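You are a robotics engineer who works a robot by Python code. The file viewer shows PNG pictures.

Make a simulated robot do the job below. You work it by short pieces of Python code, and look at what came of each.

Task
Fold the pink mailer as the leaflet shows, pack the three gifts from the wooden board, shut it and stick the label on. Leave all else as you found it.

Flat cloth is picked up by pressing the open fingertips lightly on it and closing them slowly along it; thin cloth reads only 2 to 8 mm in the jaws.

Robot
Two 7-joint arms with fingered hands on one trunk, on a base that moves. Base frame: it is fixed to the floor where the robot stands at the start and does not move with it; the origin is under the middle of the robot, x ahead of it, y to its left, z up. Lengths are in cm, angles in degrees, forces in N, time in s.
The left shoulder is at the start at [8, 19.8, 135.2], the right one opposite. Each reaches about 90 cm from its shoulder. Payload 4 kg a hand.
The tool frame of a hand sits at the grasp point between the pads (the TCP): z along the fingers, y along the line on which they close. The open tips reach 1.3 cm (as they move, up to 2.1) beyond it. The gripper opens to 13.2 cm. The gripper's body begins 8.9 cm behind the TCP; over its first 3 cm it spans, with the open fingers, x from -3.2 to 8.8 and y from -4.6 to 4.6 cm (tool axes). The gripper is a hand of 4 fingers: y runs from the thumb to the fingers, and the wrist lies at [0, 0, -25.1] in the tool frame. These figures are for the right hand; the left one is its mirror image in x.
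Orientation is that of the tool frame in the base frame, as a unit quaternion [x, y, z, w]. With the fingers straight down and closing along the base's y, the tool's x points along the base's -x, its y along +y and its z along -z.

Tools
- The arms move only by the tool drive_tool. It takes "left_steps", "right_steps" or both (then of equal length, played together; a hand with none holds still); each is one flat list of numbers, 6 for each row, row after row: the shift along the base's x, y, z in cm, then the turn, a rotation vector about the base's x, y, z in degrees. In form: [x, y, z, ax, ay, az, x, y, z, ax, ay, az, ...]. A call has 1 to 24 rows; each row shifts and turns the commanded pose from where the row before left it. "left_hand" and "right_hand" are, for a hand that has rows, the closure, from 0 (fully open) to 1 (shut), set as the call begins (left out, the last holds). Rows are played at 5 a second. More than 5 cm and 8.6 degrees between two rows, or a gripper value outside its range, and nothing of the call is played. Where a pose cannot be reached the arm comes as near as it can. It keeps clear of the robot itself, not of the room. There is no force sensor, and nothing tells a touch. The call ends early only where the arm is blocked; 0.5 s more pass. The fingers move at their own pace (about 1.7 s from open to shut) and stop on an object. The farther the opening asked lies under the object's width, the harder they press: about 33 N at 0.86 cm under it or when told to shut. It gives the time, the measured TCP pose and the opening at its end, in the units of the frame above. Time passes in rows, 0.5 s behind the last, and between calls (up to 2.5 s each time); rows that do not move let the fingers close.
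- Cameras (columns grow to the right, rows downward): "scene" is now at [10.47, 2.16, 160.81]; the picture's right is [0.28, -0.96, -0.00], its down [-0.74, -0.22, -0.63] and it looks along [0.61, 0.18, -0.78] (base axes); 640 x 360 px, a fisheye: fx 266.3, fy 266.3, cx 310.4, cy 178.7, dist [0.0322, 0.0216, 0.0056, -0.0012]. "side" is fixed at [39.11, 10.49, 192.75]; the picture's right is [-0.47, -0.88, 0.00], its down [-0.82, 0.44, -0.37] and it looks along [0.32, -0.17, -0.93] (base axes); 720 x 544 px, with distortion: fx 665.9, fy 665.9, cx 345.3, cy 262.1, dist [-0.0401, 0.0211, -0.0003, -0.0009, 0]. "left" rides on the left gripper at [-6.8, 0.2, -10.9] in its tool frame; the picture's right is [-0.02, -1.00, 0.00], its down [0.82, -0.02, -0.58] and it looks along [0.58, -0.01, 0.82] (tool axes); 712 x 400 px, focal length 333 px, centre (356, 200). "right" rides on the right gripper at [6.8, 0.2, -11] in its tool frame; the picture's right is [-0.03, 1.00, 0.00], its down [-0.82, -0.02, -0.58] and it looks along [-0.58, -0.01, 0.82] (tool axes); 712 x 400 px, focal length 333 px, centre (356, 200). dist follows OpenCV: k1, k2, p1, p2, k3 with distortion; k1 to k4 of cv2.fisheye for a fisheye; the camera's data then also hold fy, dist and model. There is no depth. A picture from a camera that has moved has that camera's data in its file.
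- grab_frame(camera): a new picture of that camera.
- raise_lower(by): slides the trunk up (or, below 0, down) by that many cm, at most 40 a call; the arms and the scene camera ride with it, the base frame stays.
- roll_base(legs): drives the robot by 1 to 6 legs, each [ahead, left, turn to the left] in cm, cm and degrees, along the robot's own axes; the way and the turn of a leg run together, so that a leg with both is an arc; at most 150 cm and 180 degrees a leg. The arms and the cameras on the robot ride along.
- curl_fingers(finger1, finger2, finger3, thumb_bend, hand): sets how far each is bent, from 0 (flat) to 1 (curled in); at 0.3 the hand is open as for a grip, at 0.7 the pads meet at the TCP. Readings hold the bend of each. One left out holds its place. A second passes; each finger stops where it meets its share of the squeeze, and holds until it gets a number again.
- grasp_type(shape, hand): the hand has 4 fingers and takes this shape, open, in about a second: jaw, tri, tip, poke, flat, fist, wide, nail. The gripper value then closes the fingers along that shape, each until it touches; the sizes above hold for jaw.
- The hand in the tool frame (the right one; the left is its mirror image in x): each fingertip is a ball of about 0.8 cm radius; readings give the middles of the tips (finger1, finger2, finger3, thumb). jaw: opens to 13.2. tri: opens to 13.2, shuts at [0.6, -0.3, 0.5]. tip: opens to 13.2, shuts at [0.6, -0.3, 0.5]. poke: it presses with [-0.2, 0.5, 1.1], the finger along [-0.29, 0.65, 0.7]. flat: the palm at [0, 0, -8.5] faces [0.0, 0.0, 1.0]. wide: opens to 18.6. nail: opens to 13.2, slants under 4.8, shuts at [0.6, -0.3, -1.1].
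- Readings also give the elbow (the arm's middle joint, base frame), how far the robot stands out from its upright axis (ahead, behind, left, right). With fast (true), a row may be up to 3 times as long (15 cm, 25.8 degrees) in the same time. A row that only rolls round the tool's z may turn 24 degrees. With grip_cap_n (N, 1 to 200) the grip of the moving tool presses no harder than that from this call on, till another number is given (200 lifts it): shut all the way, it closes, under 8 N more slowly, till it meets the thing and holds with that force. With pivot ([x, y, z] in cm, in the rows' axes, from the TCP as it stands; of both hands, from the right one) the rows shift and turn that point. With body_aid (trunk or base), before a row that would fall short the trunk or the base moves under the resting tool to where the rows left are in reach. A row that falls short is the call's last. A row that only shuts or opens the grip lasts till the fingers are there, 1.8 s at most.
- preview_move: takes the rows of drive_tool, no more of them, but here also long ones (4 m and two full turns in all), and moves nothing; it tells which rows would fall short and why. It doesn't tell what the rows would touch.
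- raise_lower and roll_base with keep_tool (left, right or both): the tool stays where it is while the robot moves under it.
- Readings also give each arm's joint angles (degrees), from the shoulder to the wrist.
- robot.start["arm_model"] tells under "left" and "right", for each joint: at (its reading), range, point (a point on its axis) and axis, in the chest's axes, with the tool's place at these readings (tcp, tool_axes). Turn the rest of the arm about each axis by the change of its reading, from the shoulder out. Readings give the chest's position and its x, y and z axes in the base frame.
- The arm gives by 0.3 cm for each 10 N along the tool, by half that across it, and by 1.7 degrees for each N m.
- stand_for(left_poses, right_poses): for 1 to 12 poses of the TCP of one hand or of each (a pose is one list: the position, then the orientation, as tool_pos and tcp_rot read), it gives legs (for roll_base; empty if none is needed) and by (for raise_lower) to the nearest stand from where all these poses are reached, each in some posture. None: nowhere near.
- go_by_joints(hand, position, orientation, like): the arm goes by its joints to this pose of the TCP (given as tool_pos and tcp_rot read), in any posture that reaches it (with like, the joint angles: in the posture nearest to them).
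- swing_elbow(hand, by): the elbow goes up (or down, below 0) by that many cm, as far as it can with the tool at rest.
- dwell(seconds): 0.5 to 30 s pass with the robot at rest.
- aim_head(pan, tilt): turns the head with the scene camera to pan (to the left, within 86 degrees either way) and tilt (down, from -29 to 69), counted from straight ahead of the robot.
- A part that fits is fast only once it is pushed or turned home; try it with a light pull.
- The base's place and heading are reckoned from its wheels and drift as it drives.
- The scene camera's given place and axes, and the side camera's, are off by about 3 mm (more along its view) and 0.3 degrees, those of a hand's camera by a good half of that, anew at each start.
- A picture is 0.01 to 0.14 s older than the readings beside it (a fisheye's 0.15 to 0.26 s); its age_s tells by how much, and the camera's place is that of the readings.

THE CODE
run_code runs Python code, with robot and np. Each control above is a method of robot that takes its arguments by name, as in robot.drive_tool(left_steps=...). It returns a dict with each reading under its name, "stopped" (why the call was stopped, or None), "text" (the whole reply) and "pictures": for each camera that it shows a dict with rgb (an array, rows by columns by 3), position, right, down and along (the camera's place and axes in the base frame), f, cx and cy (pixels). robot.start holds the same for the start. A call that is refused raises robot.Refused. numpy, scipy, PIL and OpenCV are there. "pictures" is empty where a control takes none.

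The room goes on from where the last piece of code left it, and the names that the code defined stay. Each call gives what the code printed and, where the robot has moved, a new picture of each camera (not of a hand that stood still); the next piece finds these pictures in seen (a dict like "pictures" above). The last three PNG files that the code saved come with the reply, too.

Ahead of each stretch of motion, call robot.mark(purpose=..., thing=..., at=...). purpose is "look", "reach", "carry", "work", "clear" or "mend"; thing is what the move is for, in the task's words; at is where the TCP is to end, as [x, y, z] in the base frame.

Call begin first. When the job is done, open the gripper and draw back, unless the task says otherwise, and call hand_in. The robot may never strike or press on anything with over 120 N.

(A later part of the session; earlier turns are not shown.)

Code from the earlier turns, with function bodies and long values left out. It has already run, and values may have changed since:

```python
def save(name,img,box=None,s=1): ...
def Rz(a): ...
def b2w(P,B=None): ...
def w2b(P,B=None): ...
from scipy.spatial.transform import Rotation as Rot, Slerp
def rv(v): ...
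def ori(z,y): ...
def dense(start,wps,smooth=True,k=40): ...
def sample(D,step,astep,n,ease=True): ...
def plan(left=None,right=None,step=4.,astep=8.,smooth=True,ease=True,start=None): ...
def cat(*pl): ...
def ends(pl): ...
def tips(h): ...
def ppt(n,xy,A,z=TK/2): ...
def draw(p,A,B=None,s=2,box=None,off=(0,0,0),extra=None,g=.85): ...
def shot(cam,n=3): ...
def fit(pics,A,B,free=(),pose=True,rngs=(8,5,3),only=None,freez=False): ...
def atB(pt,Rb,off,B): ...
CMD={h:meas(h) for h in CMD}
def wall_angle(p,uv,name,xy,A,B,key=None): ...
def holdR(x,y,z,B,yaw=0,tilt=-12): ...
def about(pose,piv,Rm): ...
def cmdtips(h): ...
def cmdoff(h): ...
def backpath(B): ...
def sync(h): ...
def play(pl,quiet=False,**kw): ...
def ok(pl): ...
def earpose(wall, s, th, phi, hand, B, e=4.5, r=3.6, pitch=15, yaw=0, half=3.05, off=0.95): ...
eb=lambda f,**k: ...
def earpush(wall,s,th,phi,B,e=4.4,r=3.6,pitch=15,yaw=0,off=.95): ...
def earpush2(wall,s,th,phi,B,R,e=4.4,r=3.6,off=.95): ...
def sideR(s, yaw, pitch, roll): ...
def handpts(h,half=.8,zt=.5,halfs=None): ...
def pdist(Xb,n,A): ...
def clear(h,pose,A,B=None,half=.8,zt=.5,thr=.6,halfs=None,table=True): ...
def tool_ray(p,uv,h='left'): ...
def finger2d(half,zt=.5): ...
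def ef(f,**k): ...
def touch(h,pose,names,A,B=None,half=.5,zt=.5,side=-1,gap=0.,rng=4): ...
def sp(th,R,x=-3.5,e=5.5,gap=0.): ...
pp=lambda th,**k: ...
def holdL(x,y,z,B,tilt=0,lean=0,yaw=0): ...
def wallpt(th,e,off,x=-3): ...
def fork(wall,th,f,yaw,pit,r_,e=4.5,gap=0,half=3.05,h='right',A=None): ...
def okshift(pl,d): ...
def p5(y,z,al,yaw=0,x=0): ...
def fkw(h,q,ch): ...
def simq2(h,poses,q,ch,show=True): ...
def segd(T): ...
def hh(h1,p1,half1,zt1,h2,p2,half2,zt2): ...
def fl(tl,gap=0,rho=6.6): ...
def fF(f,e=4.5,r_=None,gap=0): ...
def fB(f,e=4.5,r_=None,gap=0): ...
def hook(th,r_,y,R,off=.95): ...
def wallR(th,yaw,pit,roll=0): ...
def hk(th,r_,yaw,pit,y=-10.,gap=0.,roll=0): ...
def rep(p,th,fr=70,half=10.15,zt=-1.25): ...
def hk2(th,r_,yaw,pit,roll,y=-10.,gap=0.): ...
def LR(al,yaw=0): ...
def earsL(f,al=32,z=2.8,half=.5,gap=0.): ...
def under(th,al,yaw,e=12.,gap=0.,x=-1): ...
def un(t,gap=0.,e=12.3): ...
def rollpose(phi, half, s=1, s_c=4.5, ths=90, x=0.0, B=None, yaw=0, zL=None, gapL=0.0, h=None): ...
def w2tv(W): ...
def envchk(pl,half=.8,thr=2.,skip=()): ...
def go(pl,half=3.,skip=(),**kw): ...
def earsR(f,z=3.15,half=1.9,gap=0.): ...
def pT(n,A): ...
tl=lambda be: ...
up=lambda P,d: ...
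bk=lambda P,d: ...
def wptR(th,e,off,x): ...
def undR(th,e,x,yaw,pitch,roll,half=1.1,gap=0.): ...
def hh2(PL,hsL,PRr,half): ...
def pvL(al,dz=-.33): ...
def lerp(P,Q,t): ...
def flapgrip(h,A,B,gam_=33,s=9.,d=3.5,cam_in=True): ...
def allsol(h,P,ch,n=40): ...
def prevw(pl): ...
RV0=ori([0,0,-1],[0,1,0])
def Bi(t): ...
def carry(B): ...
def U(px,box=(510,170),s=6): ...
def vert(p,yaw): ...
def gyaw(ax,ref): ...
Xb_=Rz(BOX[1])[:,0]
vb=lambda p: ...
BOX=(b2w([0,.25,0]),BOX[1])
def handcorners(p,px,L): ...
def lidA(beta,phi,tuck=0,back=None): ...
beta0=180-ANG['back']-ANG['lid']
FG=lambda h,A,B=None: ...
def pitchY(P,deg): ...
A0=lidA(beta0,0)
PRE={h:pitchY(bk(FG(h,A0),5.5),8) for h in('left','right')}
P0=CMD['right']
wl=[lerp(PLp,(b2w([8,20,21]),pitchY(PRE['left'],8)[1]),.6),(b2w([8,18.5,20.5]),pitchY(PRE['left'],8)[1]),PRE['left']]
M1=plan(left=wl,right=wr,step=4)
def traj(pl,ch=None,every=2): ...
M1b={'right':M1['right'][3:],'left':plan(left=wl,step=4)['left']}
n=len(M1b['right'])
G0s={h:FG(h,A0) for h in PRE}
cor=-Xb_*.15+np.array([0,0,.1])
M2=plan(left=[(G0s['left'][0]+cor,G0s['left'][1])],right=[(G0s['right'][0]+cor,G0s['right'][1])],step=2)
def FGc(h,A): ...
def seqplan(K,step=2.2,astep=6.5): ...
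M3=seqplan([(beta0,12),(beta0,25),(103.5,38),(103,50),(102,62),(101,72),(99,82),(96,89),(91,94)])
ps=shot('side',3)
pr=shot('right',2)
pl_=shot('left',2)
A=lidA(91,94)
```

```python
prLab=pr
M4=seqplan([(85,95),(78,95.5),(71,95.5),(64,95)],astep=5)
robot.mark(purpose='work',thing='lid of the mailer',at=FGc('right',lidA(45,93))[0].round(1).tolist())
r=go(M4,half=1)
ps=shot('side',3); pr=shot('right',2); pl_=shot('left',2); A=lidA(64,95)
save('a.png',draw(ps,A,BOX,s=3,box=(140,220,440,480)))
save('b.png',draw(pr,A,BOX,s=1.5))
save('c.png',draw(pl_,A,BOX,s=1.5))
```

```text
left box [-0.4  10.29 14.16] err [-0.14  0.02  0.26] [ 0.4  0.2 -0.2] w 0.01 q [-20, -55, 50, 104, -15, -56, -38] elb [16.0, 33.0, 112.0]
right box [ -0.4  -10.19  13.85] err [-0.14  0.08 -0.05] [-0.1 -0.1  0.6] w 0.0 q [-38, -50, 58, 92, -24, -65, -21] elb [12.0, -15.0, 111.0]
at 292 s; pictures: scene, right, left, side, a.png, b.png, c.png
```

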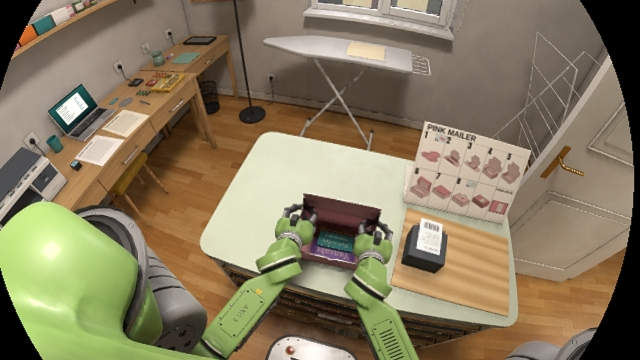

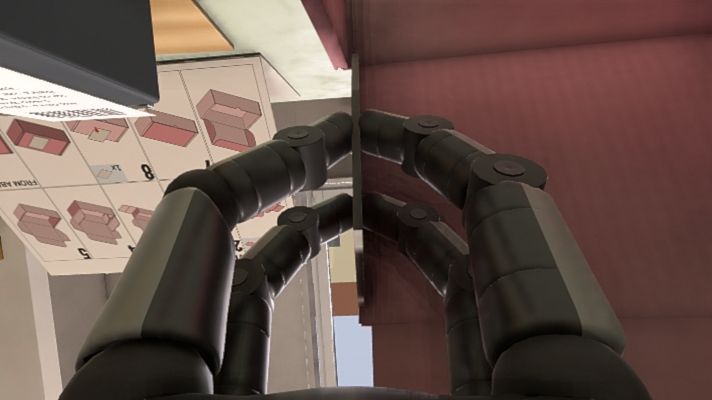

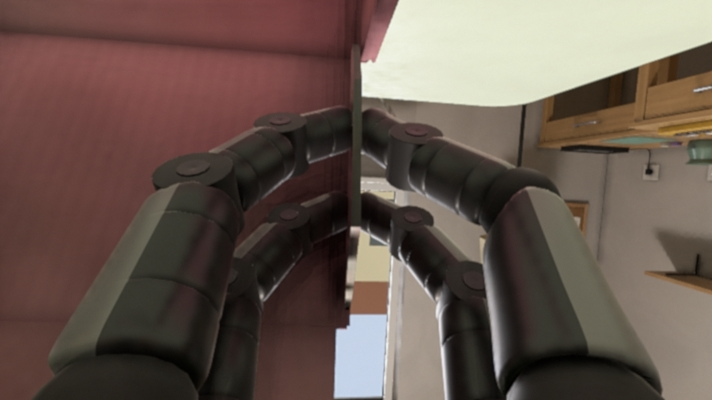

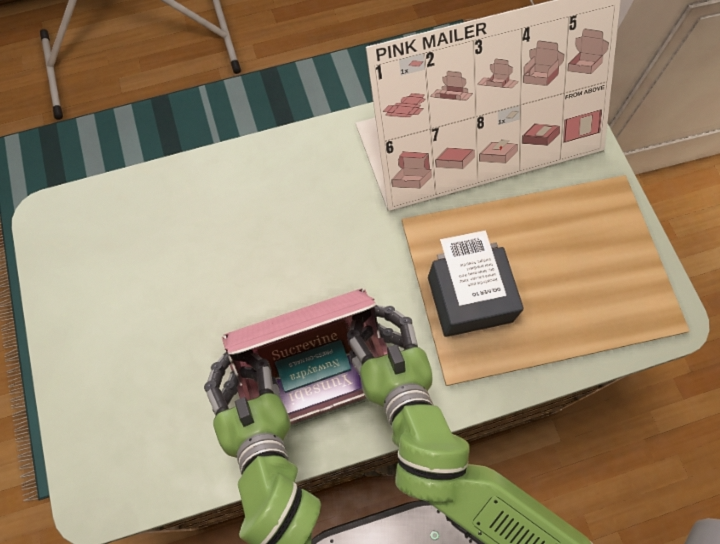

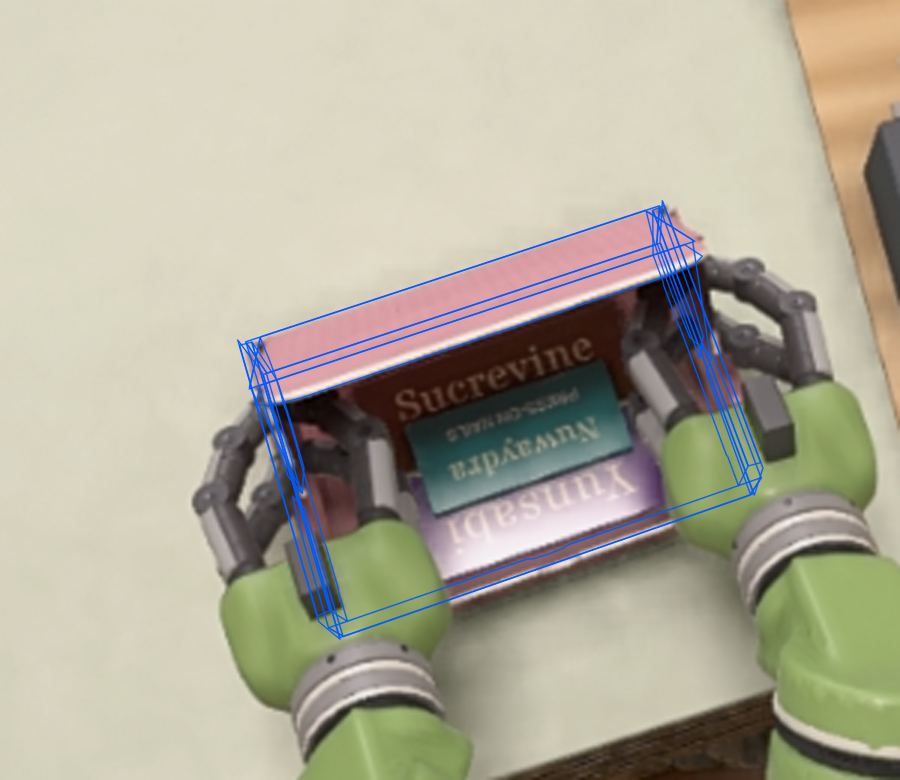

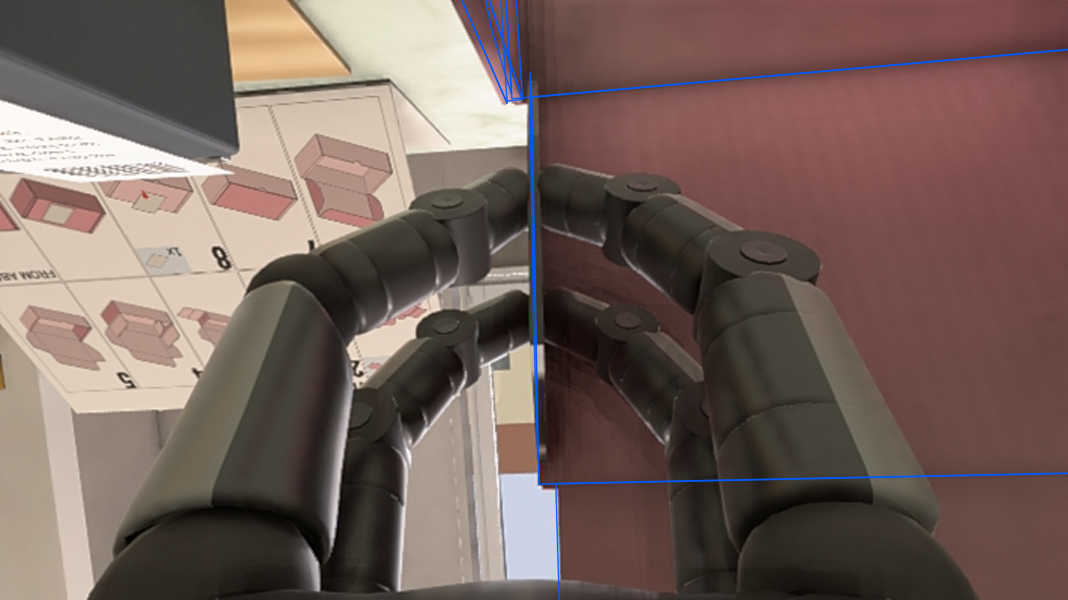

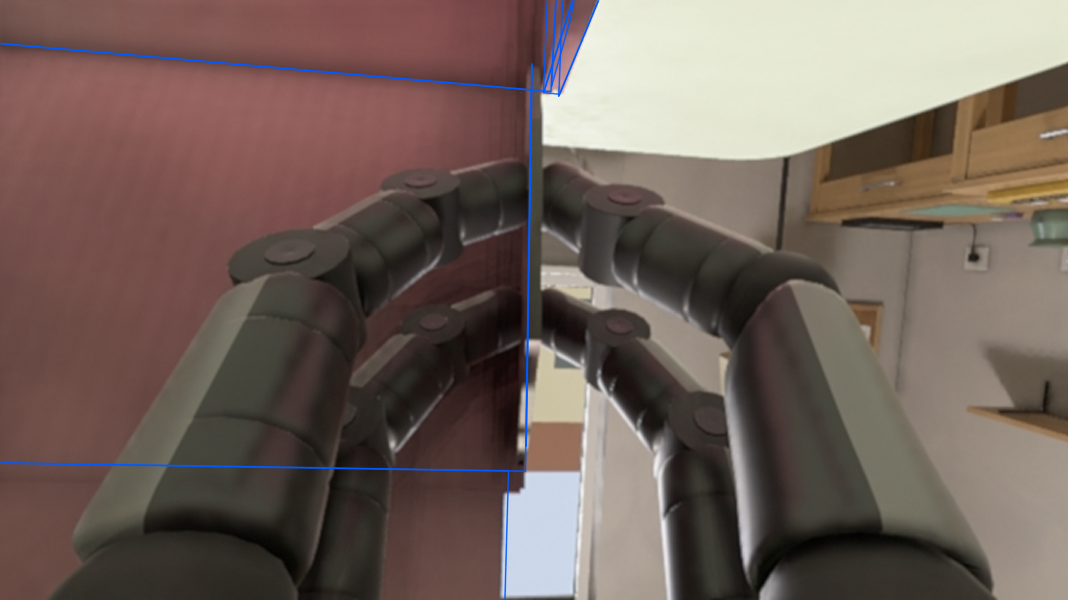

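```python
cor=-Xb_*.1+np.array([0,0,-.05])
M4=seqplan([(58,94.5),(52,94),(45,93)],astep=5)
r=go(M4,half=1)
for h in PRE: print(h,w2b(tips(h)).round(2).tolist())
ps=shot('side',4); pr=shot('right',2); pl_=shot('left',2); A=lidA(45,93)
A1,B1=fit([ps],A,BOX,free=['lid'],rngs=(6,4,3),only=['lid','tuck','floor'])
save('a.png',draw(ps,A,BOX,s=3,box=(140,250,440,480)))
save('b.png',draw(pr,A,BOX,s=1.5))
save('c.png',draw(pl_,A,BOX,s=1.5))
```

```text
left box [-2.11 10.36 11.24] err [-0.08 -0.05  0.31] [ 0.3 -0.1 -0.2] w 0.01 q [-25, -46, 23, 106, -70, -33, 3] elb [13.0, 36.0, 109.0]
right box [ -2.08 -10.34  11.02] err [-0.06  0.06  0.09] [-0.  -0.   0.2] w 0.0 q [-45, -45, 38, 91, -66, -52, 12] elb [10.0, -18.0, 109.0]
left [[-2.08, 9.6, 9.4], [-1.12, 9.77, 12.88], [-1.27, 10.86, 12.94], [-2.12, 10.9, 9.42]]
right [[-2.1, -9.64, 9.17], [-1.23, -9.72, 12.74], [-1.32, -10.92, 12.7], [-2.09, -10.76, 9.12]]
fit n [12] med 0.09 dpose [-0.48 -0.46  0.  ] 0.35 {'lid': np.float64(41.6)}
at 293 s; pictures: scene, right, left, side, a.png, b.png, c.png
```

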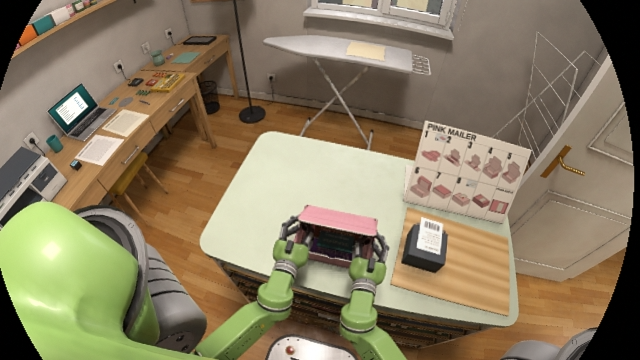

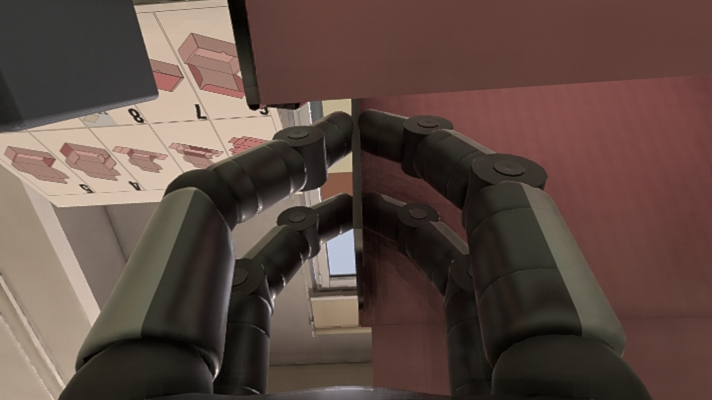

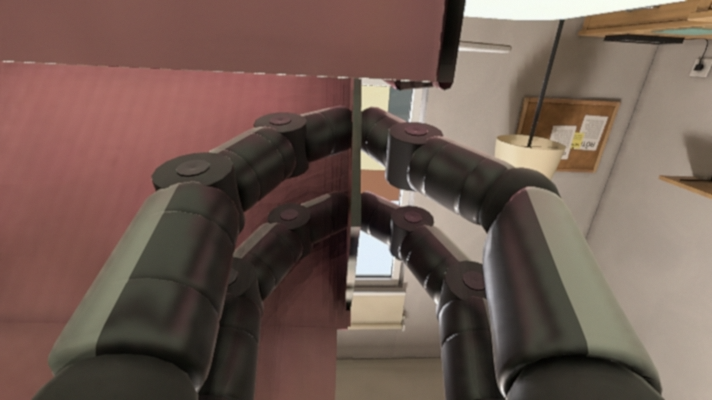

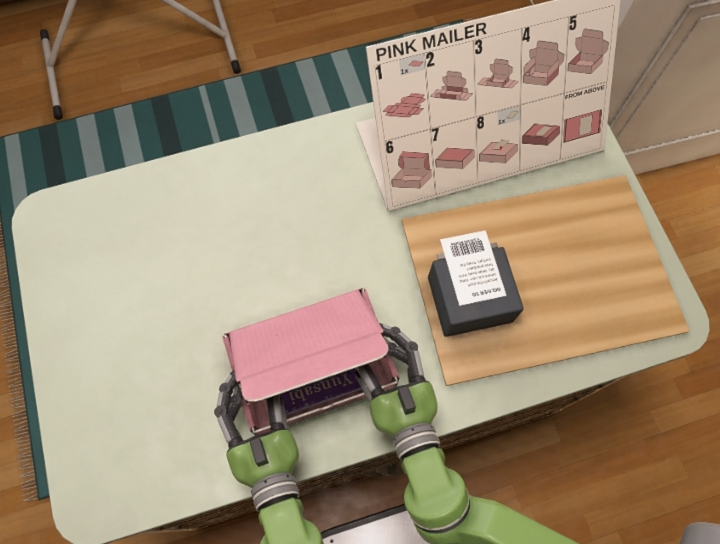

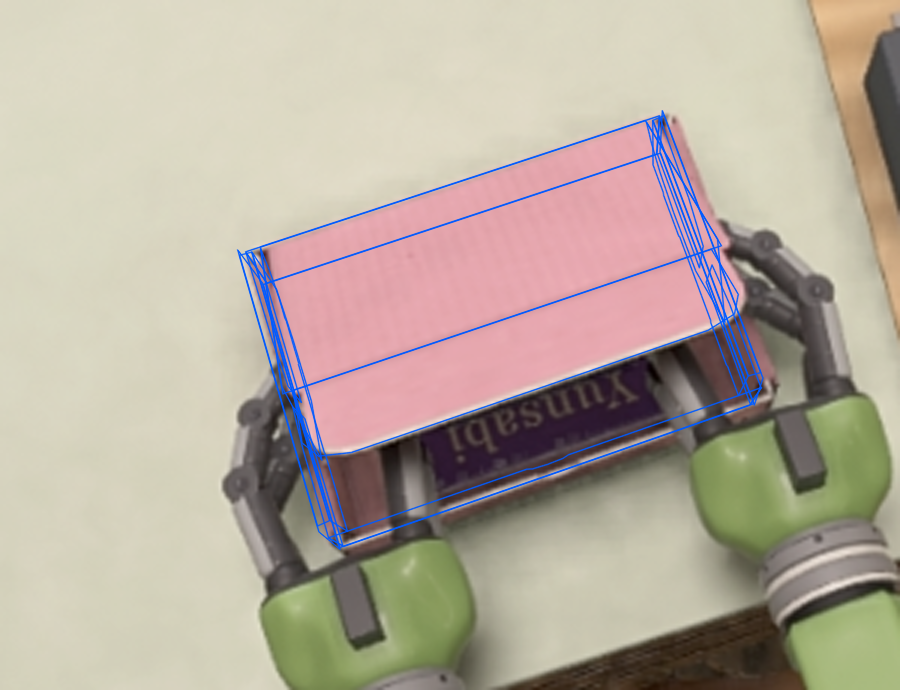

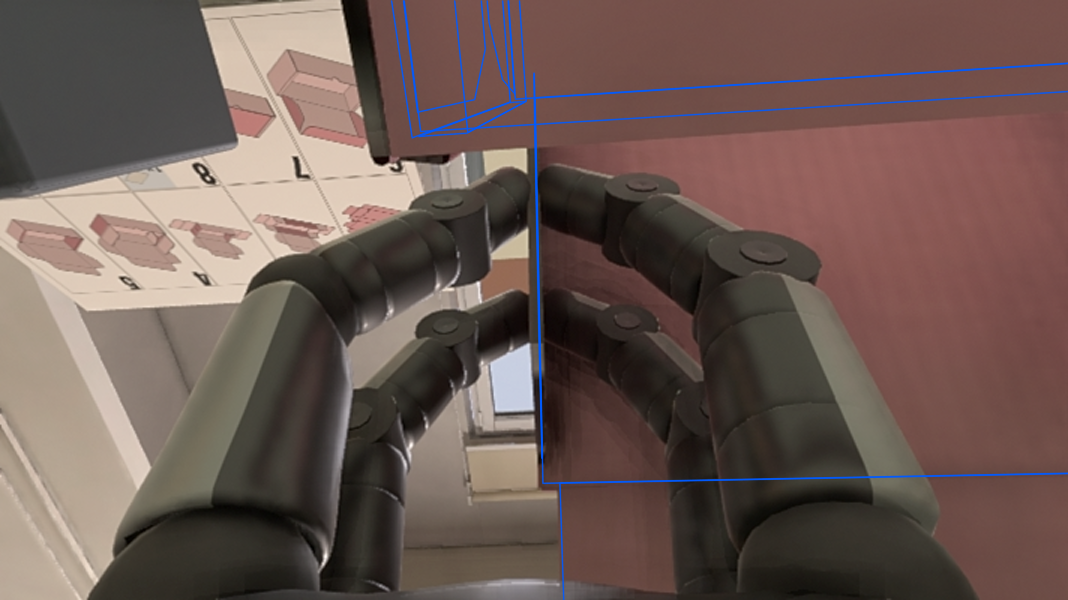

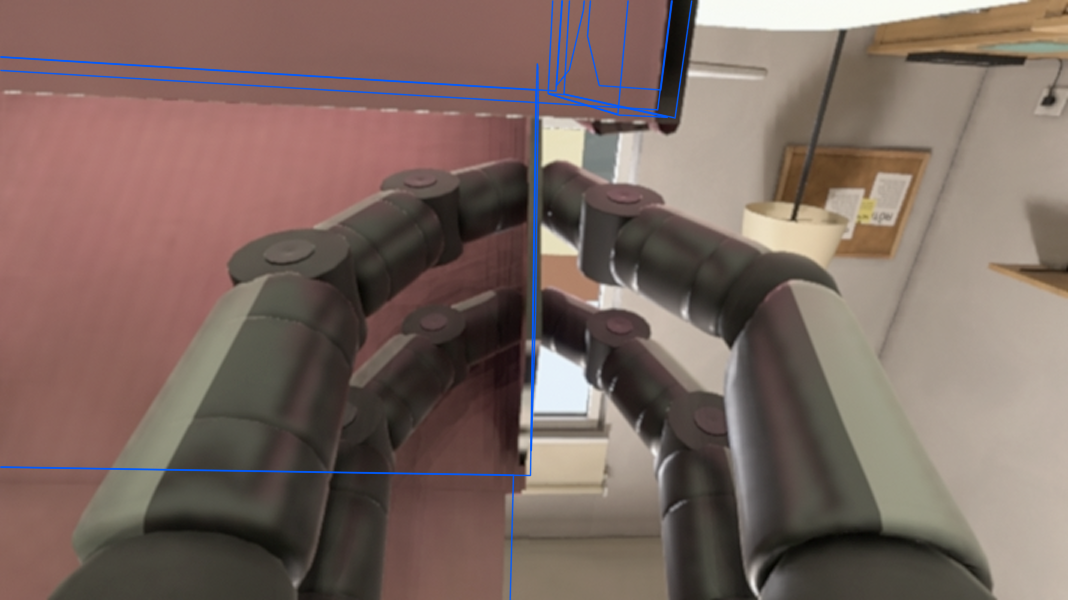

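```python
BH=(b2w([0,-.15,0]),BOX[1])          # frame in which the lid hinge sits as modelled (back=91)
BF=(b2w([-.45,-.15,0]),BOX[1])       # frame of the box body
BOX=BH
def RT(a,yaw=0): a=np.radians(a); return rv([0,0,yaw])@ori([np.sin(a),0,-np.cos(a)],[-np.cos(a),0,-np.sin(a)])
HT_=3.1
def tuckpose(beta,th,a,e=4.2,y=2.5,gap=0.,half=HT_):
    A=lidA(beta,90,th); pt=ppt('tuck',[29+e,y],A,-1.)[0]
    return touch('left',atB(pt,RT(a),[0,half,.5],BOX),['tuck'],A,half=half,gap=gap,rng=6)
for th in(0,15,30,45,60,70):
    P=tuckpose(45,th,27); A=lidA(45,90,th)
    print(th,w2b(P[0]).round(1),clear('left',P,A,half=HT_,thr=1.5),hh('left',P,HT_,.5,'right',CMD['right'],.9,.5),clear('right',CMD['right'],A,half=.9,thr=2.5).get('tuck'))
T0=tuckpose(45,0,27,gap=1.2); P0=CMD['left']
Rg=Rz(BOX[1]).T@P0[1]
def Wp(pos,pitch,roll): return (b2w(pos),Rz(BOX[1])@rv([0,pitch-12,0])@Rg@rv([0,0,roll]))
for sg in(1,-1): print(sg,np.degrees(Rot.from_matrix(Wp([0,0,0],63,sg*90)[1]@T0[1].T).magnitude()).round())
```

```text
0 [-2.1  2.5 23.4] {'tuck': ('f1m', -0.0)} ('f2T', 'f2p', 8.6) None
15 [-3.4  2.5 22.3] {'tuck': ('f1m', -0.0)} ('f2T', 'f2p', 7.7) None
30 [-4.2  2.5 21.1] {'tuck': ('f1T', -0.0)} ('f2T', 'f2p', 6.8) ('block', 2.2)
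45 [-4.6  2.5 20.1] {'tuck': ('f1T', -0.0)} ('f2T', 'f2p', 6.2) ('palm', 1.6)
60 [-4.7  2.5 18.9] {'tuck': ('f1T', -0.0)} ('f2T', 'f2p', 5.7) ('f2p', 0.2)
70 [-4.6  2.5 18.2] {'lid': ('f3T', 1.4), 'tuck': ('f1T', -0.0)} ('f2T', 'f2p', 5.5) ('f2p', -0.9)
1 3.0
-1 177.0
at 293 s; pictures: none, as the robot has not moved
```

```python
A45=lidA(45,90,0)
wl=[Wp([-4.6,10.6,11.7],19,0),Wp([-8,10.8,13.2],33,6),Wp([-11,9.5,18.5],50,35),Wp([-9,6,24.5],60,68),Wp([-4.5,3.2,25.6],63,86),T0]
M5=plan(left=wl,step=3.2,astep=7.5)
for i,P in enumerate(M5['left']): print(i,w2b(P[0]).round(1),clear('left',P,A45,BF,half=min(3.1,1.6+i*.8),thr=.9),clear('left',P,A45,half=3.1,thr=1.2,table=False).get('tuck'),hh('left',P,3.1,.5,'right',CMD['right'],.9,.5)[2])
TF=[tuckpose(45,th,27) for th in(3,10,18,27,36,46,55)]
traj(cat(M5,{'left':TF})); print(ok(cat(M5,{'left':TF})))
```

```text
0 [-3.4 10.6 11.3] {'flapL': ('thT', 0.6)} None 6.5
1 [-5.6 10.7 12. ] {} None 7.4
2 [-7.3 10.8 12.8] {} None 8.8
3 [-8.5 10.7 13.6] {} None 9.5
4 [-9.4 10.5 14.7] {} None 9.5
5 [-10.2  10.2  15.8] {} None 9.4
6 [-10.8   9.9  17.1] {} None 9.3
7 [-11.    9.5  18.3] {} None 9.4
8 [-10.9   9.1  19.7] {'tuck': ('f3T', 0.1)} ('f3T', 0.4) 9.8
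9 [-10.6   8.5  21.1] {'tuck': ('f3T', 0.4)} ('f3T', 0.4) 10.1
10 [-10.1   7.7  22.6] {} None 10.4
11 [-9.5  6.8 23.8] {} None 10.6
12 [-8.9  5.8 24.6] {} None 10.6
13 [-7.3  4.6 25.2] {} None 10.4
14 [-5.2  3.5 25.6] {} ('f1T', 1.0) 10.3
15 [-2.6  2.7 25. ] {} ('f1d', 1.2) 9.9
16 [-1.2  2.5 24.3] {} ('f1m', 1.2) 9.4
left
0 [-26, -50, 28, 107, -59, -36, -5] dq 11 j3pt [ -4.  25. -11.] elb [ -6.  27. -28.] wr [ 20.  14. -34.]
2 [-28, -65, 43, 113, -29, -50, -29] dq 13 j3pt [-5. 27. -7.] elb [ -8.  28. -24.] wr [ 19.  14. -27.]
4 [-28, -64, 42, 123, -10, -67, -48] dq 9 j3pt [-5. 27. -7.] elb [ -8.  28. -24.] wr [ 19.  14. -22.]
6 [-29, -64, 48, 127, 2, -86, -60] dq 10 j3pt [-5. 27. -7.] elb [ -6.  28. -24.] wr [ 20.  13. -17.]
8 [-28, -63, 59, 124, 13, -104, -70] dq 7 j3pt [-5. 27. -8.] elb [ -3.  26. -25.] wr [ 22.  12. -13.]
10 [-28, -61, 70, 117, 23, -119, -78] dq 8 j3pt [-5. 27. -8.] elb [  1.  24. -24.] wr [24. 11. -9.]
12 [-29, -57, 81, 106, 32, -132, -84] dq 6 j3pt [-4. 27. -9.] elb [  5.  22. -23.] wr [27.  9. -6.]
14 [-29, -45, 87, 91, 37, -138, -96] dq 8 j3pt [ -3.  25. -12.] elb [ 10.  19. -22.] wr [32.  7. -4.]
16 [-25, -35, 81, 84, 37, -134, -109] dq 5 j3pt [ -1.  24. -14.] elb [ 13.  18. -23.] wr [36.  7. -6.]
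18 [-27, -39, 79, 88, 35, -132, -109] dq 2 j3pt [ -2.  24. -13.] elb [ 11.  18. -23.] wr [34.  7. -7.]
20 [-28, -41, 77, 92, 33, -130, -109] dq 1 j3pt [ -2.  25. -13.] elb [  9.  19. -24.] wr [33.  7. -8.]
22 [-28, -42, 74, 93, 32, -127, -110] dq 1 j3pt [ -2.  25. -12.] elb [  9.  19. -25.] wr [ 32.   7. -10.]
23 [-28, -42, 73, 94, 31, -126, -111] dq 1 j3pt [ -2.  25. -12.] elb [  8.  19. -25.] wr [ 32.   7. -10.]
True
at 293 s; pictures: scene, side
```

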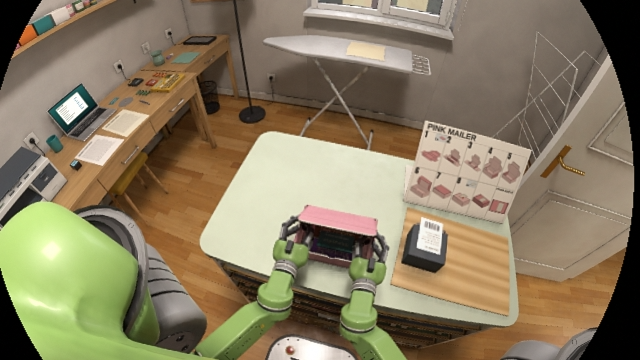

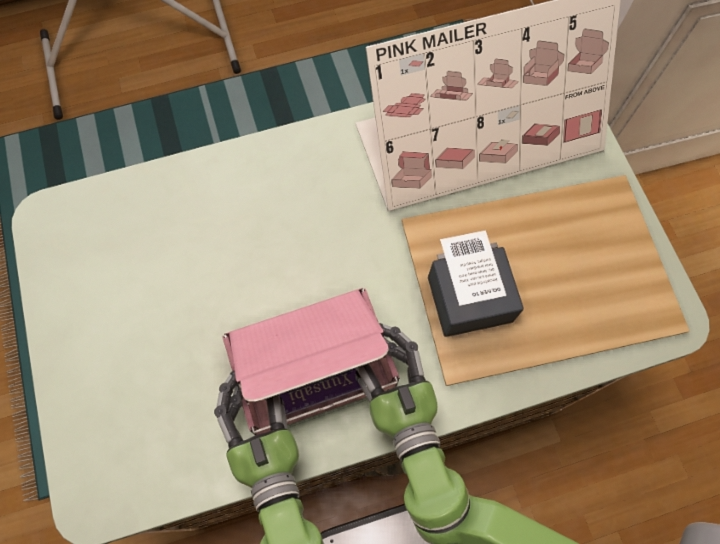

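```python
def Wh(h,pos,pitch,roll=0,yaw=0,R0=None):
    R0=Rz(BOX[1]).T@GR[h]; return (b2w(pos),Rz(BOX[1])@rv([0,0,yaw])@rv([0,pitch-12,0])@R0@rv([0,0,roll]))
GR={h:CMD[h][1].copy() for h in CMD}
wl=[Wh('left',[-4.6,10.7,11.6],20,0,-3),Wh('left',[-7.0,12,12.6],30,3,-9),Wh('left',[-7,16,15.5],42,18,-14),Wh('left',[-5,15.5,21.5],54,50,-10),Wh('left',[-3,10,25],61,76,-4),Wh('left',[-1.6,4.5,25],63,88,0),T0]
M5=plan(left=wl,step=3.4,astep=8)
for i,P in enumerate(M5['left']): print(i,w2b(P[0]).round(1),clear('left',P,A45,half=min(3.1,1.6+i*.8),thr=1.2),clear('left',P,A45,BF,half=3.1,thr=1.2).get('front'))
traj(M5); print(ok(cat(M5,{'left':TF})))
A55=lidA(45,90,55); RB=Rz(BOX[1])@RV0
BS=atB([8.4,-4,5.2],RV0,[1.8,0,.5],BOX)
wr=[Wh('right',[-4.4,-10.6,10.9],14,0,6),Wh('right',[-6.9,-12,10.9],18,0,14),Wh('right',[-6.5,-16.5,12.3],32,0,18),Wh('right',[-1,-17.5,14.5],55,0,12),Wh('right',[7,-15,13.5],80,0,4),(b2w([11,-8,10]),RB),(BS[0]+Xb_*.7+[0,0,1.5],RB),BS]
M6=plan(right=wr,step=3.6,astep=8)
for i,P in enumerate(M6['right']): print(i,w2b(P[0]).round(1),clear('right',P,A55,half=min(3.1,1.6+i*.8),thr=1.2),clear('right',P,A55,BF,half=3.1,thr=1.2).get('front'),hh('left',TF[-1],3.1,.5,'right',P,3.1,.5)[2])
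traj(M6); print(ok(M6),envchk(M6,3.1,thr=3))
```

```text
0 [-3.3 10.5 11.2] {'flapL': ('thT', 0.5)} None
1 [-5.3 10.9 11.8] {} None
2 [-6.9 11.7 12.4] {} None
3 [-7.1 13.1 13.2] {} None
4 [-7.2 15.  14.2] {} None
5 [-7.  16.  15.4] {} None
6 [-6.7 16.  16.7] {} None
7 [-6.2 15.9 18.3] {} None
8 [-5.6 15.8 19.8] {} None
9 [-5.1 15.6 21.2] {'tuck': ('f2d', 1.1)} None
10 [-4.5 14.7 22.7] {'tuck': ('f2d', 0.8)} None
11 [-3.8 12.6 24.2] {'tuck': ('f2d', 0.8)} None
12 [-3.1 10.2 25. ] {} None
13 [-2.2  7.2 25. ] {'tuck': ('f1m', 1.1)} None
14 [-1.5  4.  24.9] {} None
15 [-1.2  2.5 24.3] {'tuck': ('f1m', 1.2)} None
left
0 [-24, -51, 28, 107, -59, -32, -8] dq 11 j3pt [ -4.  25. -11.] elb [ -7.  26. -28.] wr [ 21.  14. -34.]
2 [-10, -63, 37, 116, -1, -34, -71] dq 38 j3pt [-7. 22. -8.] elb [-11.  23. -24.] wr [ 19.  18. -28.]
4 [11, -63, 43, 120, 36, -60, -110] dq 14 j3pt [-7. 17. -8.] elb [ -9.  16. -25.] wr [ 21.  22. -23.]
6 [13, -61, 52, 120, 41, -82, -113] dq 9 j3pt [-6. 16. -8.] elb [ -5.  17. -25.] wr [ 24.  23. -18.]
8 [8, -58, 62, 116, 41, -100, -112] dq 9 j3pt [-6. 18. -9.] elb [ -1.  18. -25.] wr [ 26.  22. -13.]
10 [1, -54, 72, 109, 42, -116, -112] dq 8 j3pt [ -6.  19. -10.] elb [  3.  20. -25.] wr [29. 20. -9.]
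12 [-12, -47, 82, 97, 41, -130, -109] dq 7 j3pt [ -4.  22. -11.] elb [  8.  20. -23.] wr [33. 15. -5.]
14 [-24, -38, 85, 83, 37, -135, -107] dq 7 j3pt [ -2.  24. -13.] elb [ 12.  18. -22.] wr [35.  8. -5.]
15 [-25, -36, 83, 83, 37, -133, -110] dq 3 j3pt [ -1.  24. -14.] elb [ 12.  18. -22.] wr [36.  7. -6.]
PREVIEW: left hand would fall short: row 5, 6, 7 (row 5: the arm would meet the robot's body; short by 1.3 cm and 5.0 degrees; another posture of the arm reaches the last pose; with body_aid the robot looks for a place from which the rows are in reach)
left fingertips at the last pose, as now bent (base frame): [[57.8, 9.7, 104.5], [57.2, 6.1, 104.4], [58.3, 6.0, 104.9], [58.9, 9.5, 105.0]]
False
0 [ -3.5 -10.5  10.9] {'tuck': ('f2p', 0.9), 'sideR': ('thT', 1.0), 'spineR': ('thT', 1.0), 'flapR': ('thT', 0.5)} None 5.0
1 [ -6.2 -11.3  10.9] {'flapR': ('f2T', 1.1)} None 6.6
2 [ -6.9 -13.   11.1] {'flapR': ('f2T', 1.1)} None 8.3
3 [ -6.6 -15.8  11.9] {} None 10.4
4 [ -6.1 -17.   12.8] {} None 11.2
5 [ -4.3 -17.5  13.7] {} None 11.4
6 [ -2.  -17.6  14.4] {'lid': ('f2m', 1.1)} None 11.3
7 [  0.2 -17.3  14.5] {'lid': ('f1m', 1.2), 'tuck': ('f1p', 1.1), 'flapR': ('f1m', 1.2)} None 9.6
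8 [  2.7 -16.6  14.3] {'lid': ('f1m', 0.5), 'tuck': ('f1p', 1.0), 'flapR': ('f1m', 0.5)} None 9.3
9 [  5.1 -15.8  13.9] {} None 10.1
10 [  7.2 -14.9  13.4] {} None 10.3
11 [  9.4 -12.5  12.3] {} None 10.3
12 [10.7 -9.7 10.9] {} None 8.2
13 [11.  -6.7  9.3] {} None 5.8
14 [10.9 -4.   7.2] {'back': ('f1T', 0.8), 'lid': ('thd', 0.8)} None 4.0
15 [10.2 -4.   5.7] {'back': ('thm', -0.0), 'lid': ('thm', 0.0)} None 3.8
right
0 [-43, -49, 38, 94, -66, -46, 9] dq 6 j3pt [ -1. -28. -11.] elb [ -1. -28. -28.] wr [ 21.  -8. -36.]
2 [-24, -65, 46, 101, -26, -19, -50] dq 48 j3pt [ -6. -26.  -7.] elb [ -8. -27. -24.] wr [ 19. -15. -32.]
4 [-5, -64, 51, 109, 27, -52, -91] dq 17 j3pt [ -7. -21.  -7.] elb [ -7. -21. -25.] wr [ 23. -18. -24.]
6 [-8, -54, 69, 96, 27, -85, -69] dq 16 j3pt [ -6. -22. -10.] elb [  2. -21. -25.] wr [ 32. -16. -18.]
8 [-11, -35, 79, 69, 33, -107, -52] dq 15 j3pt [ -2. -22. -14.] elb [ 12. -19. -23.] wr [ 41. -13. -15.]
10 [-13, -8, 76, 38, 38, -121, -40] dq 15 j3pt [  6. -20. -17.] elb [ 22. -17. -19.] wr [ 52. -10. -14.]
12 [-17, 17, 60, 21, 39, -118, -36] dq 11 j3pt [ 12. -18. -16.] elb [ 29. -13. -17.] wr [ 58.  -5. -16.]
14 [-22, 28, 45, 17, 35, -110, -35] dq 6 j3pt [ 15. -17. -15.] elb [ 31. -10. -16.] wr [ 59.   1. -20.]
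15 [-22, 26, 45, 18, 35, -108, -35] dq 2 j3pt [ 15. -17. -15.] elb [ 30. -11. -17.] wr [ 59.   1. -21.]
True {('right', 'printer'): (2.0, 'thT', 4)}
at 293 s; pictures: scene, side
```

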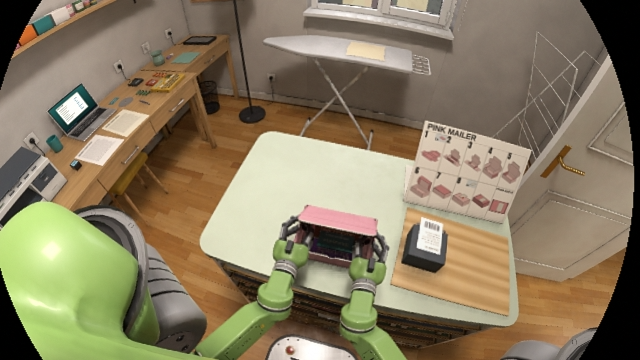

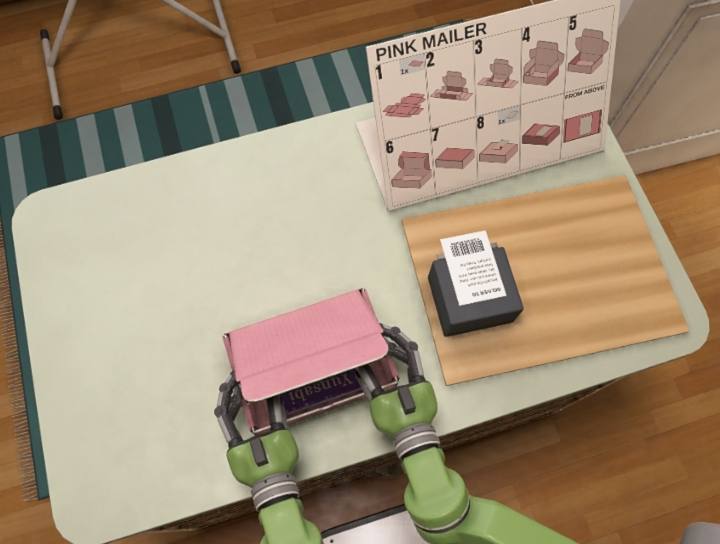

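```python
BH0=BH; BF0=BF; C0={h:CMD[h] for h in CMD}
def build(dx,yL=0.,yR=-7.5):
    global BOX,BF
    BOX=(BH0[0]+Xb_*dx,BH0[1]); BF=(BF0[0]+Xb_*dx,BF0[1])
    S={h:(C0[h][0]+Xb_*dx,C0[h][1]) for h in C0}
    push=plan(left=[S['left']],right=[S['right']],step=2,start=C0)
    T0=tuckpose(45,0,27,gap=1.2,y=yL)
    wl=[Wh('left',[-4.6,10.6,11.7],19,0),Wh('left',[-8,10.8,13.2],33,6),Wh('left',[-11.6,9.5,18.5],50,35),Wh('left',[-10,5.5,24.5],60,68),Wh('left',[-4.5,yL+1.2,25.8],63,86),T0]
    M5=plan(left=wl,step=3.2,astep=7.5,start=S); TF=[tuckpose(45,th,27,y=yL) for th in(3,10,18,27,36,46,55)]
    BS=atB([8.45,yR,5.5],RV0,[1.8,0,.5],BOX)
    wr=[Wh('right',[-4.4,-10.6,10.9],14,0,3),Wh('right',[-7.1,-12,10.9],18,0,8),Wh('right',[-6.7,-16.7,12.3],32,0,12),Wh('right',[-1,-18.2,14.5],55,0,10),Wh('right',[7,-16.5,13.8],80,0,4),(b2w([11,-11.5,10.5]),RB),(BS[0]+Xb_*.7+[0,0,1.7],RB),BS]
    M6=plan(right=wr,step=3.6,astep=8,start=S)
    return push,M5,TF,M6,BS
for dx in(5,7):
    push,M5,TF,M6,BS=build(dx); print('dx',dx)
    L={'left':push['left']+M5['left']+TF}; Rr={'right':push['right']+M6['right']}
    traj(L,every=3); print(ok(L)); traj(Rr,every=3); print(ok(Rr))
```

```text
dx 5
left
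0 [-23, -44, 24, 104, -68, -31, 1] dq 2 j3pt [ -3.  24. -12.] elb [ -5.  25. -29.] wr [ 22.  14. -36.]
3 [-18, -40, 28, 97, -62, -26, -9] dq 2 j3pt [ -2.  23. -13.] elb [ -2.  23. -30.] wr [ 26.  14. -36.]
6 [-20, -62, 53, 102, -21, -46, -42] dq 13 j3pt [-6. 25. -8.] elb [ -5.  24. -25.] wr [ 24.  14. -27.]
9 [-21, -64, 59, 112, 1, -73, -64] dq 10 j3pt [-6. 25. -7.] elb [ -5.  24. -24.] wr [ 24.  14. -19.]
12 [-22, -63, 71, 110, 15, -99, -77] dq 7 j3pt [-6. 25. -8.] elb [ -1.  23. -24.] wr [ 26.  12. -13.]
15 [-25, -57, 86, 97, 26, -121, -88] dq 7 j3pt [-5. 26. -9.] elb [  5.  21. -22.] wr [30. 10. -7.]
18 [-27, -37, 93, 71, 32, -130, -102] dq 10 j3pt [ -1.  24. -13.] elb [ 13.  17. -20.] wr [37.  5. -4.]
21 [-26, -29, 86, 67, 31, -124, -114] dq 3 j3pt [  1.  23. -15.] elb [ 15.  16. -21.] wr [40.  4. -7.]
24 [-27, -34, 85, 71, 29, -121, -114] dq 1 j3pt [ -0.  24. -14.] elb [ 13.  17. -22.] wr [38.  4. -8.]
27 [-28, -35, 82, 73, 27, -118, -115] dq 1 j3pt [ -1.  24. -14.] elb [ 12.  17. -23.] wr [ 37.   4. -10.]
True
right
0 [-43, -43, 38, 89, -66, -50, 11] dq 2 j3pt [ -1. -28. -12.] elb [  1. -26. -29.] wr [ 23.  -6. -36.]
3 [-36, -38, 39, 84, -65, -43, 5] dq 1 j3pt [ -0. -26. -13.] elb [  3. -24. -30.] wr [ 27.  -6. -36.]
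6 [-21, -65, 62, 88, -23, -26, -49] dq 37 j3pt [ -6. -25.  -7.] elb [ -4. -24. -24.] wr [ 24. -13. -31.]
9 [-7, -57, 78, 82, 22, -72, -73] dq 16 j3pt [ -6. -21.  -9.] elb [  3. -20. -24.] wr [ 34. -17. -20.]
12 [-9, -19, 85, 40, 31, -104, -54] dq 16 j3pt [  3. -21. -16.] elb [ 19. -18. -19.] wr [ 49. -13. -14.]
15 [-12, 32, 51, 8, 34, -108, -45] dq 16 j3pt [ 17. -18. -14.] elb [ 33. -14. -13.] wr [ 63.  -8. -16.]
18 [-17, 44, 30, 8, 30, -98, -45] dq 2 j3pt [ 19. -16. -12.] elb [ 35. -11. -13.] wr [ 64.  -2. -21.]
True
dx 7
left
0 [-23, -44, 24, 104, -68, -31, 1] dq 2 j3pt [ -3.  24. -12.] elb [ -5.  25. -29.] wr [ 22.  14. -36.]
3 [-17, -38, 29, 95, -61, -25, -11] dq 4 j3pt [ -2.  23. -13.] elb [ -1.  23. -30.] wr [ 28.  14. -36.]
6 [-18, -53, 48, 95, -31, -36, -36] dq 17 j3pt [ -5.  24. -10.] elb [ -3.  23. -27.] wr [ 26.  14. -30.]
9 [-18, -64, 62, 103, -3, -63, -61] dq 9 j3pt [-6. 24. -7.] elb [ -3.  23. -24.] wr [ 26.  14. -22.]
12 [-20, -64, 73, 104, 11, -90, -74] dq 9 j3pt [-6. 25. -7.] elb [ -1.  23. -23.] wr [ 27.  13. -15.]
15 [-21, -60, 87, 95, 22, -111, -88] dq 7 j3pt [-6. 25. -8.] elb [  4.  21. -22.] wr [30. 11. -9.]
18 [-25, -42, 92, 77, 31, -127, -98] dq 9 j3pt [ -2.  24. -13.] elb [ 12.  18. -20.] wr [36.  7. -5.]
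21 [-24, -20, 85, 60, 32, -124, -116] dq 4 j3pt [  3.  22. -16.] elb [ 18.  15. -20.] wr [43.  4. -6.]
24 [-25, -28, 84, 66, 30, -121, -115] dq 2 j3pt [  1.  23. -15.] elb [ 15.  16. -21.] wr [40.  4. -8.]
27 [-26, -31, 82, 69, 27, -118, -116] dq 1 j3pt [  0.  24. -14.] elb [ 14.  17. -22.] wr [ 39.   4. -10.]
28 [-26, -31, 81, 69, 27, -117, -117] dq 1 j3pt [  0.  24. -14.] elb [ 14.  17. -22.] wr [ 39.   4. -10.]
True
right
0 [-43, -43, 38, 89, -66, -50, 11] dq 2 j3pt [ -1. -28. -12.] elb [  1. -26. -29.] wr [ 23.  -6. -36.]
3 [-35, -36, 39, 83, -65, -41, 3] dq 3 j3pt [ -0. -25. -14.] elb [  3. -23. -30.] wr [ 28.  -6. -36.]
6 [-29, -51, 48, 88, -52, -29, -17] dq 15 j3pt [ -4. -26. -11.] elb [ -1. -25. -27.] wr [ 25. -10. -34.]
9 [-7, -62, 76, 83, 18, -54, -79] dq 16 j3pt [ -7. -22.  -8.] elb [  1. -21. -23.] wr [ 31. -17. -23.]
12 [-8, -30, 89, 47, 27, -93, -61] dq 15 j3pt [ -1. -21. -14.] elb [ 16. -19. -20.] wr [ 46. -14. -16.]
15 [-10, 24, 62, 9, 32, -107, -49] dq 19 j3pt [ 15. -19. -15.] elb [ 31. -16. -13.] wr [ 62. -10. -14.]
18 [-17, 62, 8, 9, 28, -95, -47] dq 15 j3pt [ 22. -16.  -8.] elb [ 38. -11. -10.] wr [ 66.  -2. -19.]
19 [-17, 59, 10, 9, 28, -93, -47] dq 3 j3pt [ 22. -16.  -9.] elb [ 38. -11. -11.] wr [ 66.  -2. -21.]
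True
at 293 s; pictures: scene, side
```

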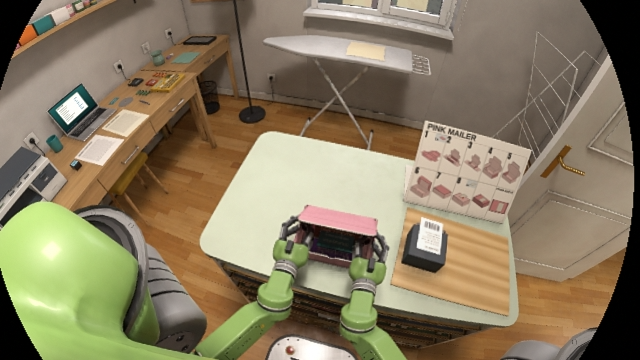

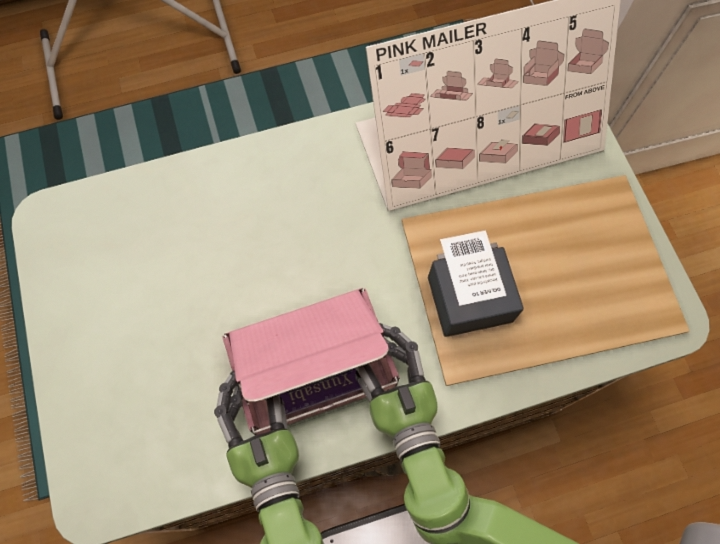

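```python
push,M5,TF,M6,BS=build(5.)
S=ends(push)
wr=[Wh('right',[-4.4,-10.6,10.9],17,0,0),Wh('right',[-7.1,-11.6,10.9],28,0,0),Wh('right',[-6.7,-16.5,12.],43,0,0),Wh('right',[-1,-18.2,14.3],62,0,0),Wh('right',[7,-16.5,13.8],82,0,0),(b2w([11,-11.5,10.5]),RB),(BS[0]+Xb_*.7+[0,0,1.7],RB),BS]
M6=plan(right=wr,step=3.2,astep=7,start=S)
for i,P in enumerate(M5['left']): print(i,w2b(P[0]).round(1),clear('left',P,A45,half=min(3.1,1.6+i*.8),thr=1.2),clear('left',P,A45,BF,half=3.1,thr=1.2).get('front'),hh('left',P,3.1,.5,'right',S['right'],.9,.5)[2])
print([hh('left',P,3.1,.5,'right',S['right'],.9,.5)[2] for P in TF])
for i,P in enumerate(M6['right']): print(i,w2b(P[0]).round(1),clear('right',P,A55,half=min(3.1,1.6+i*.8),thr=1.),clear('right',P,A55,BF,half=3.1,thr=1.2).get('front'),hh('left',TF[-1],3.1,.5,'right',P,3.1,.5)[2])
Rr={'right':push['right']+M6['right']}; traj(Rr,every=1); print(ok(Rr),envchk(M6,3.1,thr=3))
```

```text
0 [-3.4 10.6 11.3] {'flapL': ('thT', 0.6)} None 6.5
1 [-5.6 10.7 12.1] {} None 7.5
2 [-7.3 10.8 12.8] {} None 8.8
3 [-8.5 10.7 13.6] {} None 9.5
4 [-9.7 10.5 14.7] {} None 9.4
5 [-10.6  10.1  15.9] {} None 9.3
6 [-11.3   9.8  17.1] {} None 9.2
7 [-11.6   9.5  18.4] {} None 9.4
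8 [-11.5   9.1  19.7] {'tuck': ('f3T', 0.9)} None 9.7
9 [-11.2   8.3  21.2] {'tuck': ('f3T', 0.7)} None 9.9
10 [-10.9   7.4  22.7] {} None 10.0
11 [-10.4   6.3  23.9] {} None 10.1
12 [-9.8  5.1 24.7] {} None 10.0
13 [-7.8  3.3 25.4] {} None 9.6
14 [-5.2  1.6 25.8] {'tuck': ('f1T', 1.2)} None 9.4
15 [-2.5  0.4 25.1] {} None 8.7
16 [-1.2 -0.  24.3] {'tuck': ('f1m', 1.2)} None 8.1
[7.0, 6.5, 5.9, 5.2, 4.7, 4.2, 3.7]
0 [ -3.6 -10.5  10.9] {'tuck': ('f2p', 0.6), 'flapR': ('thT', 0.5)} None 2.8
1 [ -5.9 -11.   10.9] {'tuck': ('f2p', 0.6)} None 3.2
2 [ -7.1 -11.7  10.9] {'tuck': ('f2p', 0.6)} None 3.7
3 [ -7.  -13.9  11.3] {'tuck': ('f2p', -0.3), 'flapR': ('f2T', 0.0)} None 5.2
4 [ -6.7 -16.3  11.9] {'tuck': ('f2p', 0.0)} None 7.2
5 [ -5.7 -17.5  12.8] {'tuck': ('f2p', 0.9)} None 7.4
6 [ -3.2 -18.2  13.8] {} None 5.9
7 [ -0.8 -18.2  14.3] {} None 5.6
8 [  2.  -17.7  14.2] {} None 6.7
9 [  4.9 -17.1  14. ] {} None 8.8
10 [  7.4 -16.4  13.7] {} None 9.7
11 [  9.5 -14.5  12.6] {} None 9.8
12 [ 10.8 -12.2  11. ] {} None 8.3
13 [11.  -9.6  9.5] {} None 6.1
14 [10.9 -7.5  7.4] {'back': ('f1T', 0.8), 'lid': ('f1T', 0.8), 'earBR': ('thd', 0.9), 'sideR': ('thd', 0.7), 'spineR': ('thd', 0.9), 'innerR': ('thd', 0.9), 'flapR': ('thT', 0.9)} None 4.6
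15 [10.2 -7.5  6. ] {'back': ('f1d', 0.1), 'lid': ('f1m', 0.1), 'earBR': ('thd', 0.1), 'sideR': ('thd', -0.1), 'spineR': ('thm', 0.2), 'innerR': ('thd', 0.3), 'flapR': ('thd', 0.6)} None 4.5
right
0 [-43, -43, 38, 89, -66, -50, 11] dq 2 j3pt [ -1. -28. -12.] elb [  1. -26. -29.] wr [ 23.  -6. -36.]
1 [-40, -41, 38, 87, -65, -47, 8] dq 3 j3pt [ -1. -27. -13.] elb [  2. -25. -30.] wr [ 25.  -6. -36.]
2 [-38, -39, 39, 85, -65, -44, 6] dq 3 j3pt [ -0. -26. -13.] elb [  2. -24. -30.] wr [ 26.  -6. -36.]
3 [-36, -38, 39, 84, -65, -43, 5] dq 1 j3pt [ -0. -26. -13.] elb [  3. -24. -30.] wr [ 27.  -6. -36.]
4 [-38, -42, 42, 86, -58, -45, 0] dq 7 j3pt [ -1. -27. -12.] elb [  2. -24. -29.] wr [ 26.  -6. -35.]
5 [-39, -49, 49, 89, -45, -50, -9] dq 13 j3pt [ -2. -28. -11.] elb [  1. -26. -28.] wr [ 24.  -6. -32.]
6 [-37, -54, 55, 91, -32, -55, -18] dq 13 j3pt [ -3. -28. -10.] elb [  0. -26. -27.] wr [ 25.  -7. -29.]
7 [-30, -58, 61, 91, -17, -58, -32] dq 15 j3pt [ -4. -27.  -9.] elb [ -0. -24. -25.] wr [ 26.  -9. -26.]
8 [-21, -60, 68, 91, -2, -64, -45] dq 15 j3pt [ -6. -25.  -8.] elb [ -0. -23. -25.] wr [ 29. -12. -23.]
9 [-16, -57, 75, 86, 9, -76, -50] dq 11 j3pt [ -6. -24.  -9.] elb [  2. -21. -24.] wr [ 32. -13. -20.]
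10 [-13, -49, 81, 76, 18, -89, -50] dq 13 j3pt [ -4. -23. -11.] elb [  7. -20. -23.] wr [ 37. -13. -18.]
11 [-11, -38, 84, 63, 24, -99, -48] dq 13 j3pt [ -2. -22. -13.] elb [ 12. -19. -22.] wr [ 42. -13. -16.]
12 [-11, -24, 84, 47, 29, -107, -45] dq 15 j3pt [  1. -21. -15.] elb [ 17. -18. -20.] wr [ 47. -12. -14.]
13 [-10, -7, 79, 33, 33, -112, -43] dq 17 j3pt [  6. -20. -17.] elb [ 23. -17. -18.] wr [ 53. -12. -14.]
14 [-10, 10, 70, 20, 35, -115, -42] dq 17 j3pt [ 11. -19. -16.] elb [ 28. -16. -16.] wr [ 58. -11. -14.]
15 [-11, 24, 58, 14, 35, -112, -43] dq 13 j3pt [ 15. -18. -15.] elb [ 31. -15. -14.] wr [ 62.  -9. -15.]
16 [-13, 36, 44, 10, 35, -109, -44] dq 14 j3pt [ 18. -18. -14.] elb [ 34. -14. -13.] wr [ 64.  -7. -16.]
17 [-15, 43, 35, 9, 33, -105, -44] dq 9 j3pt [ 19. -17. -12.] elb [ 35. -12. -12.] wr [ 65.  -4. -18.]
18 [-17, 46, 28, 9, 31, -101, -44] dq 7 j3pt [ 19. -16. -12.] elb [ 36. -11. -13.] wr [ 64.  -2. -20.]
19 [-17, 44, 29, 10, 31, -100, -44] dq 2 j3pt [ 19. -16. -12.] elb [ 35. -11. -14.] wr [ 64.  -2. -21.]
True {('right', 'printer'): (1.6, 'thd', 4)}
at 293 s; pictures: scene, side
```

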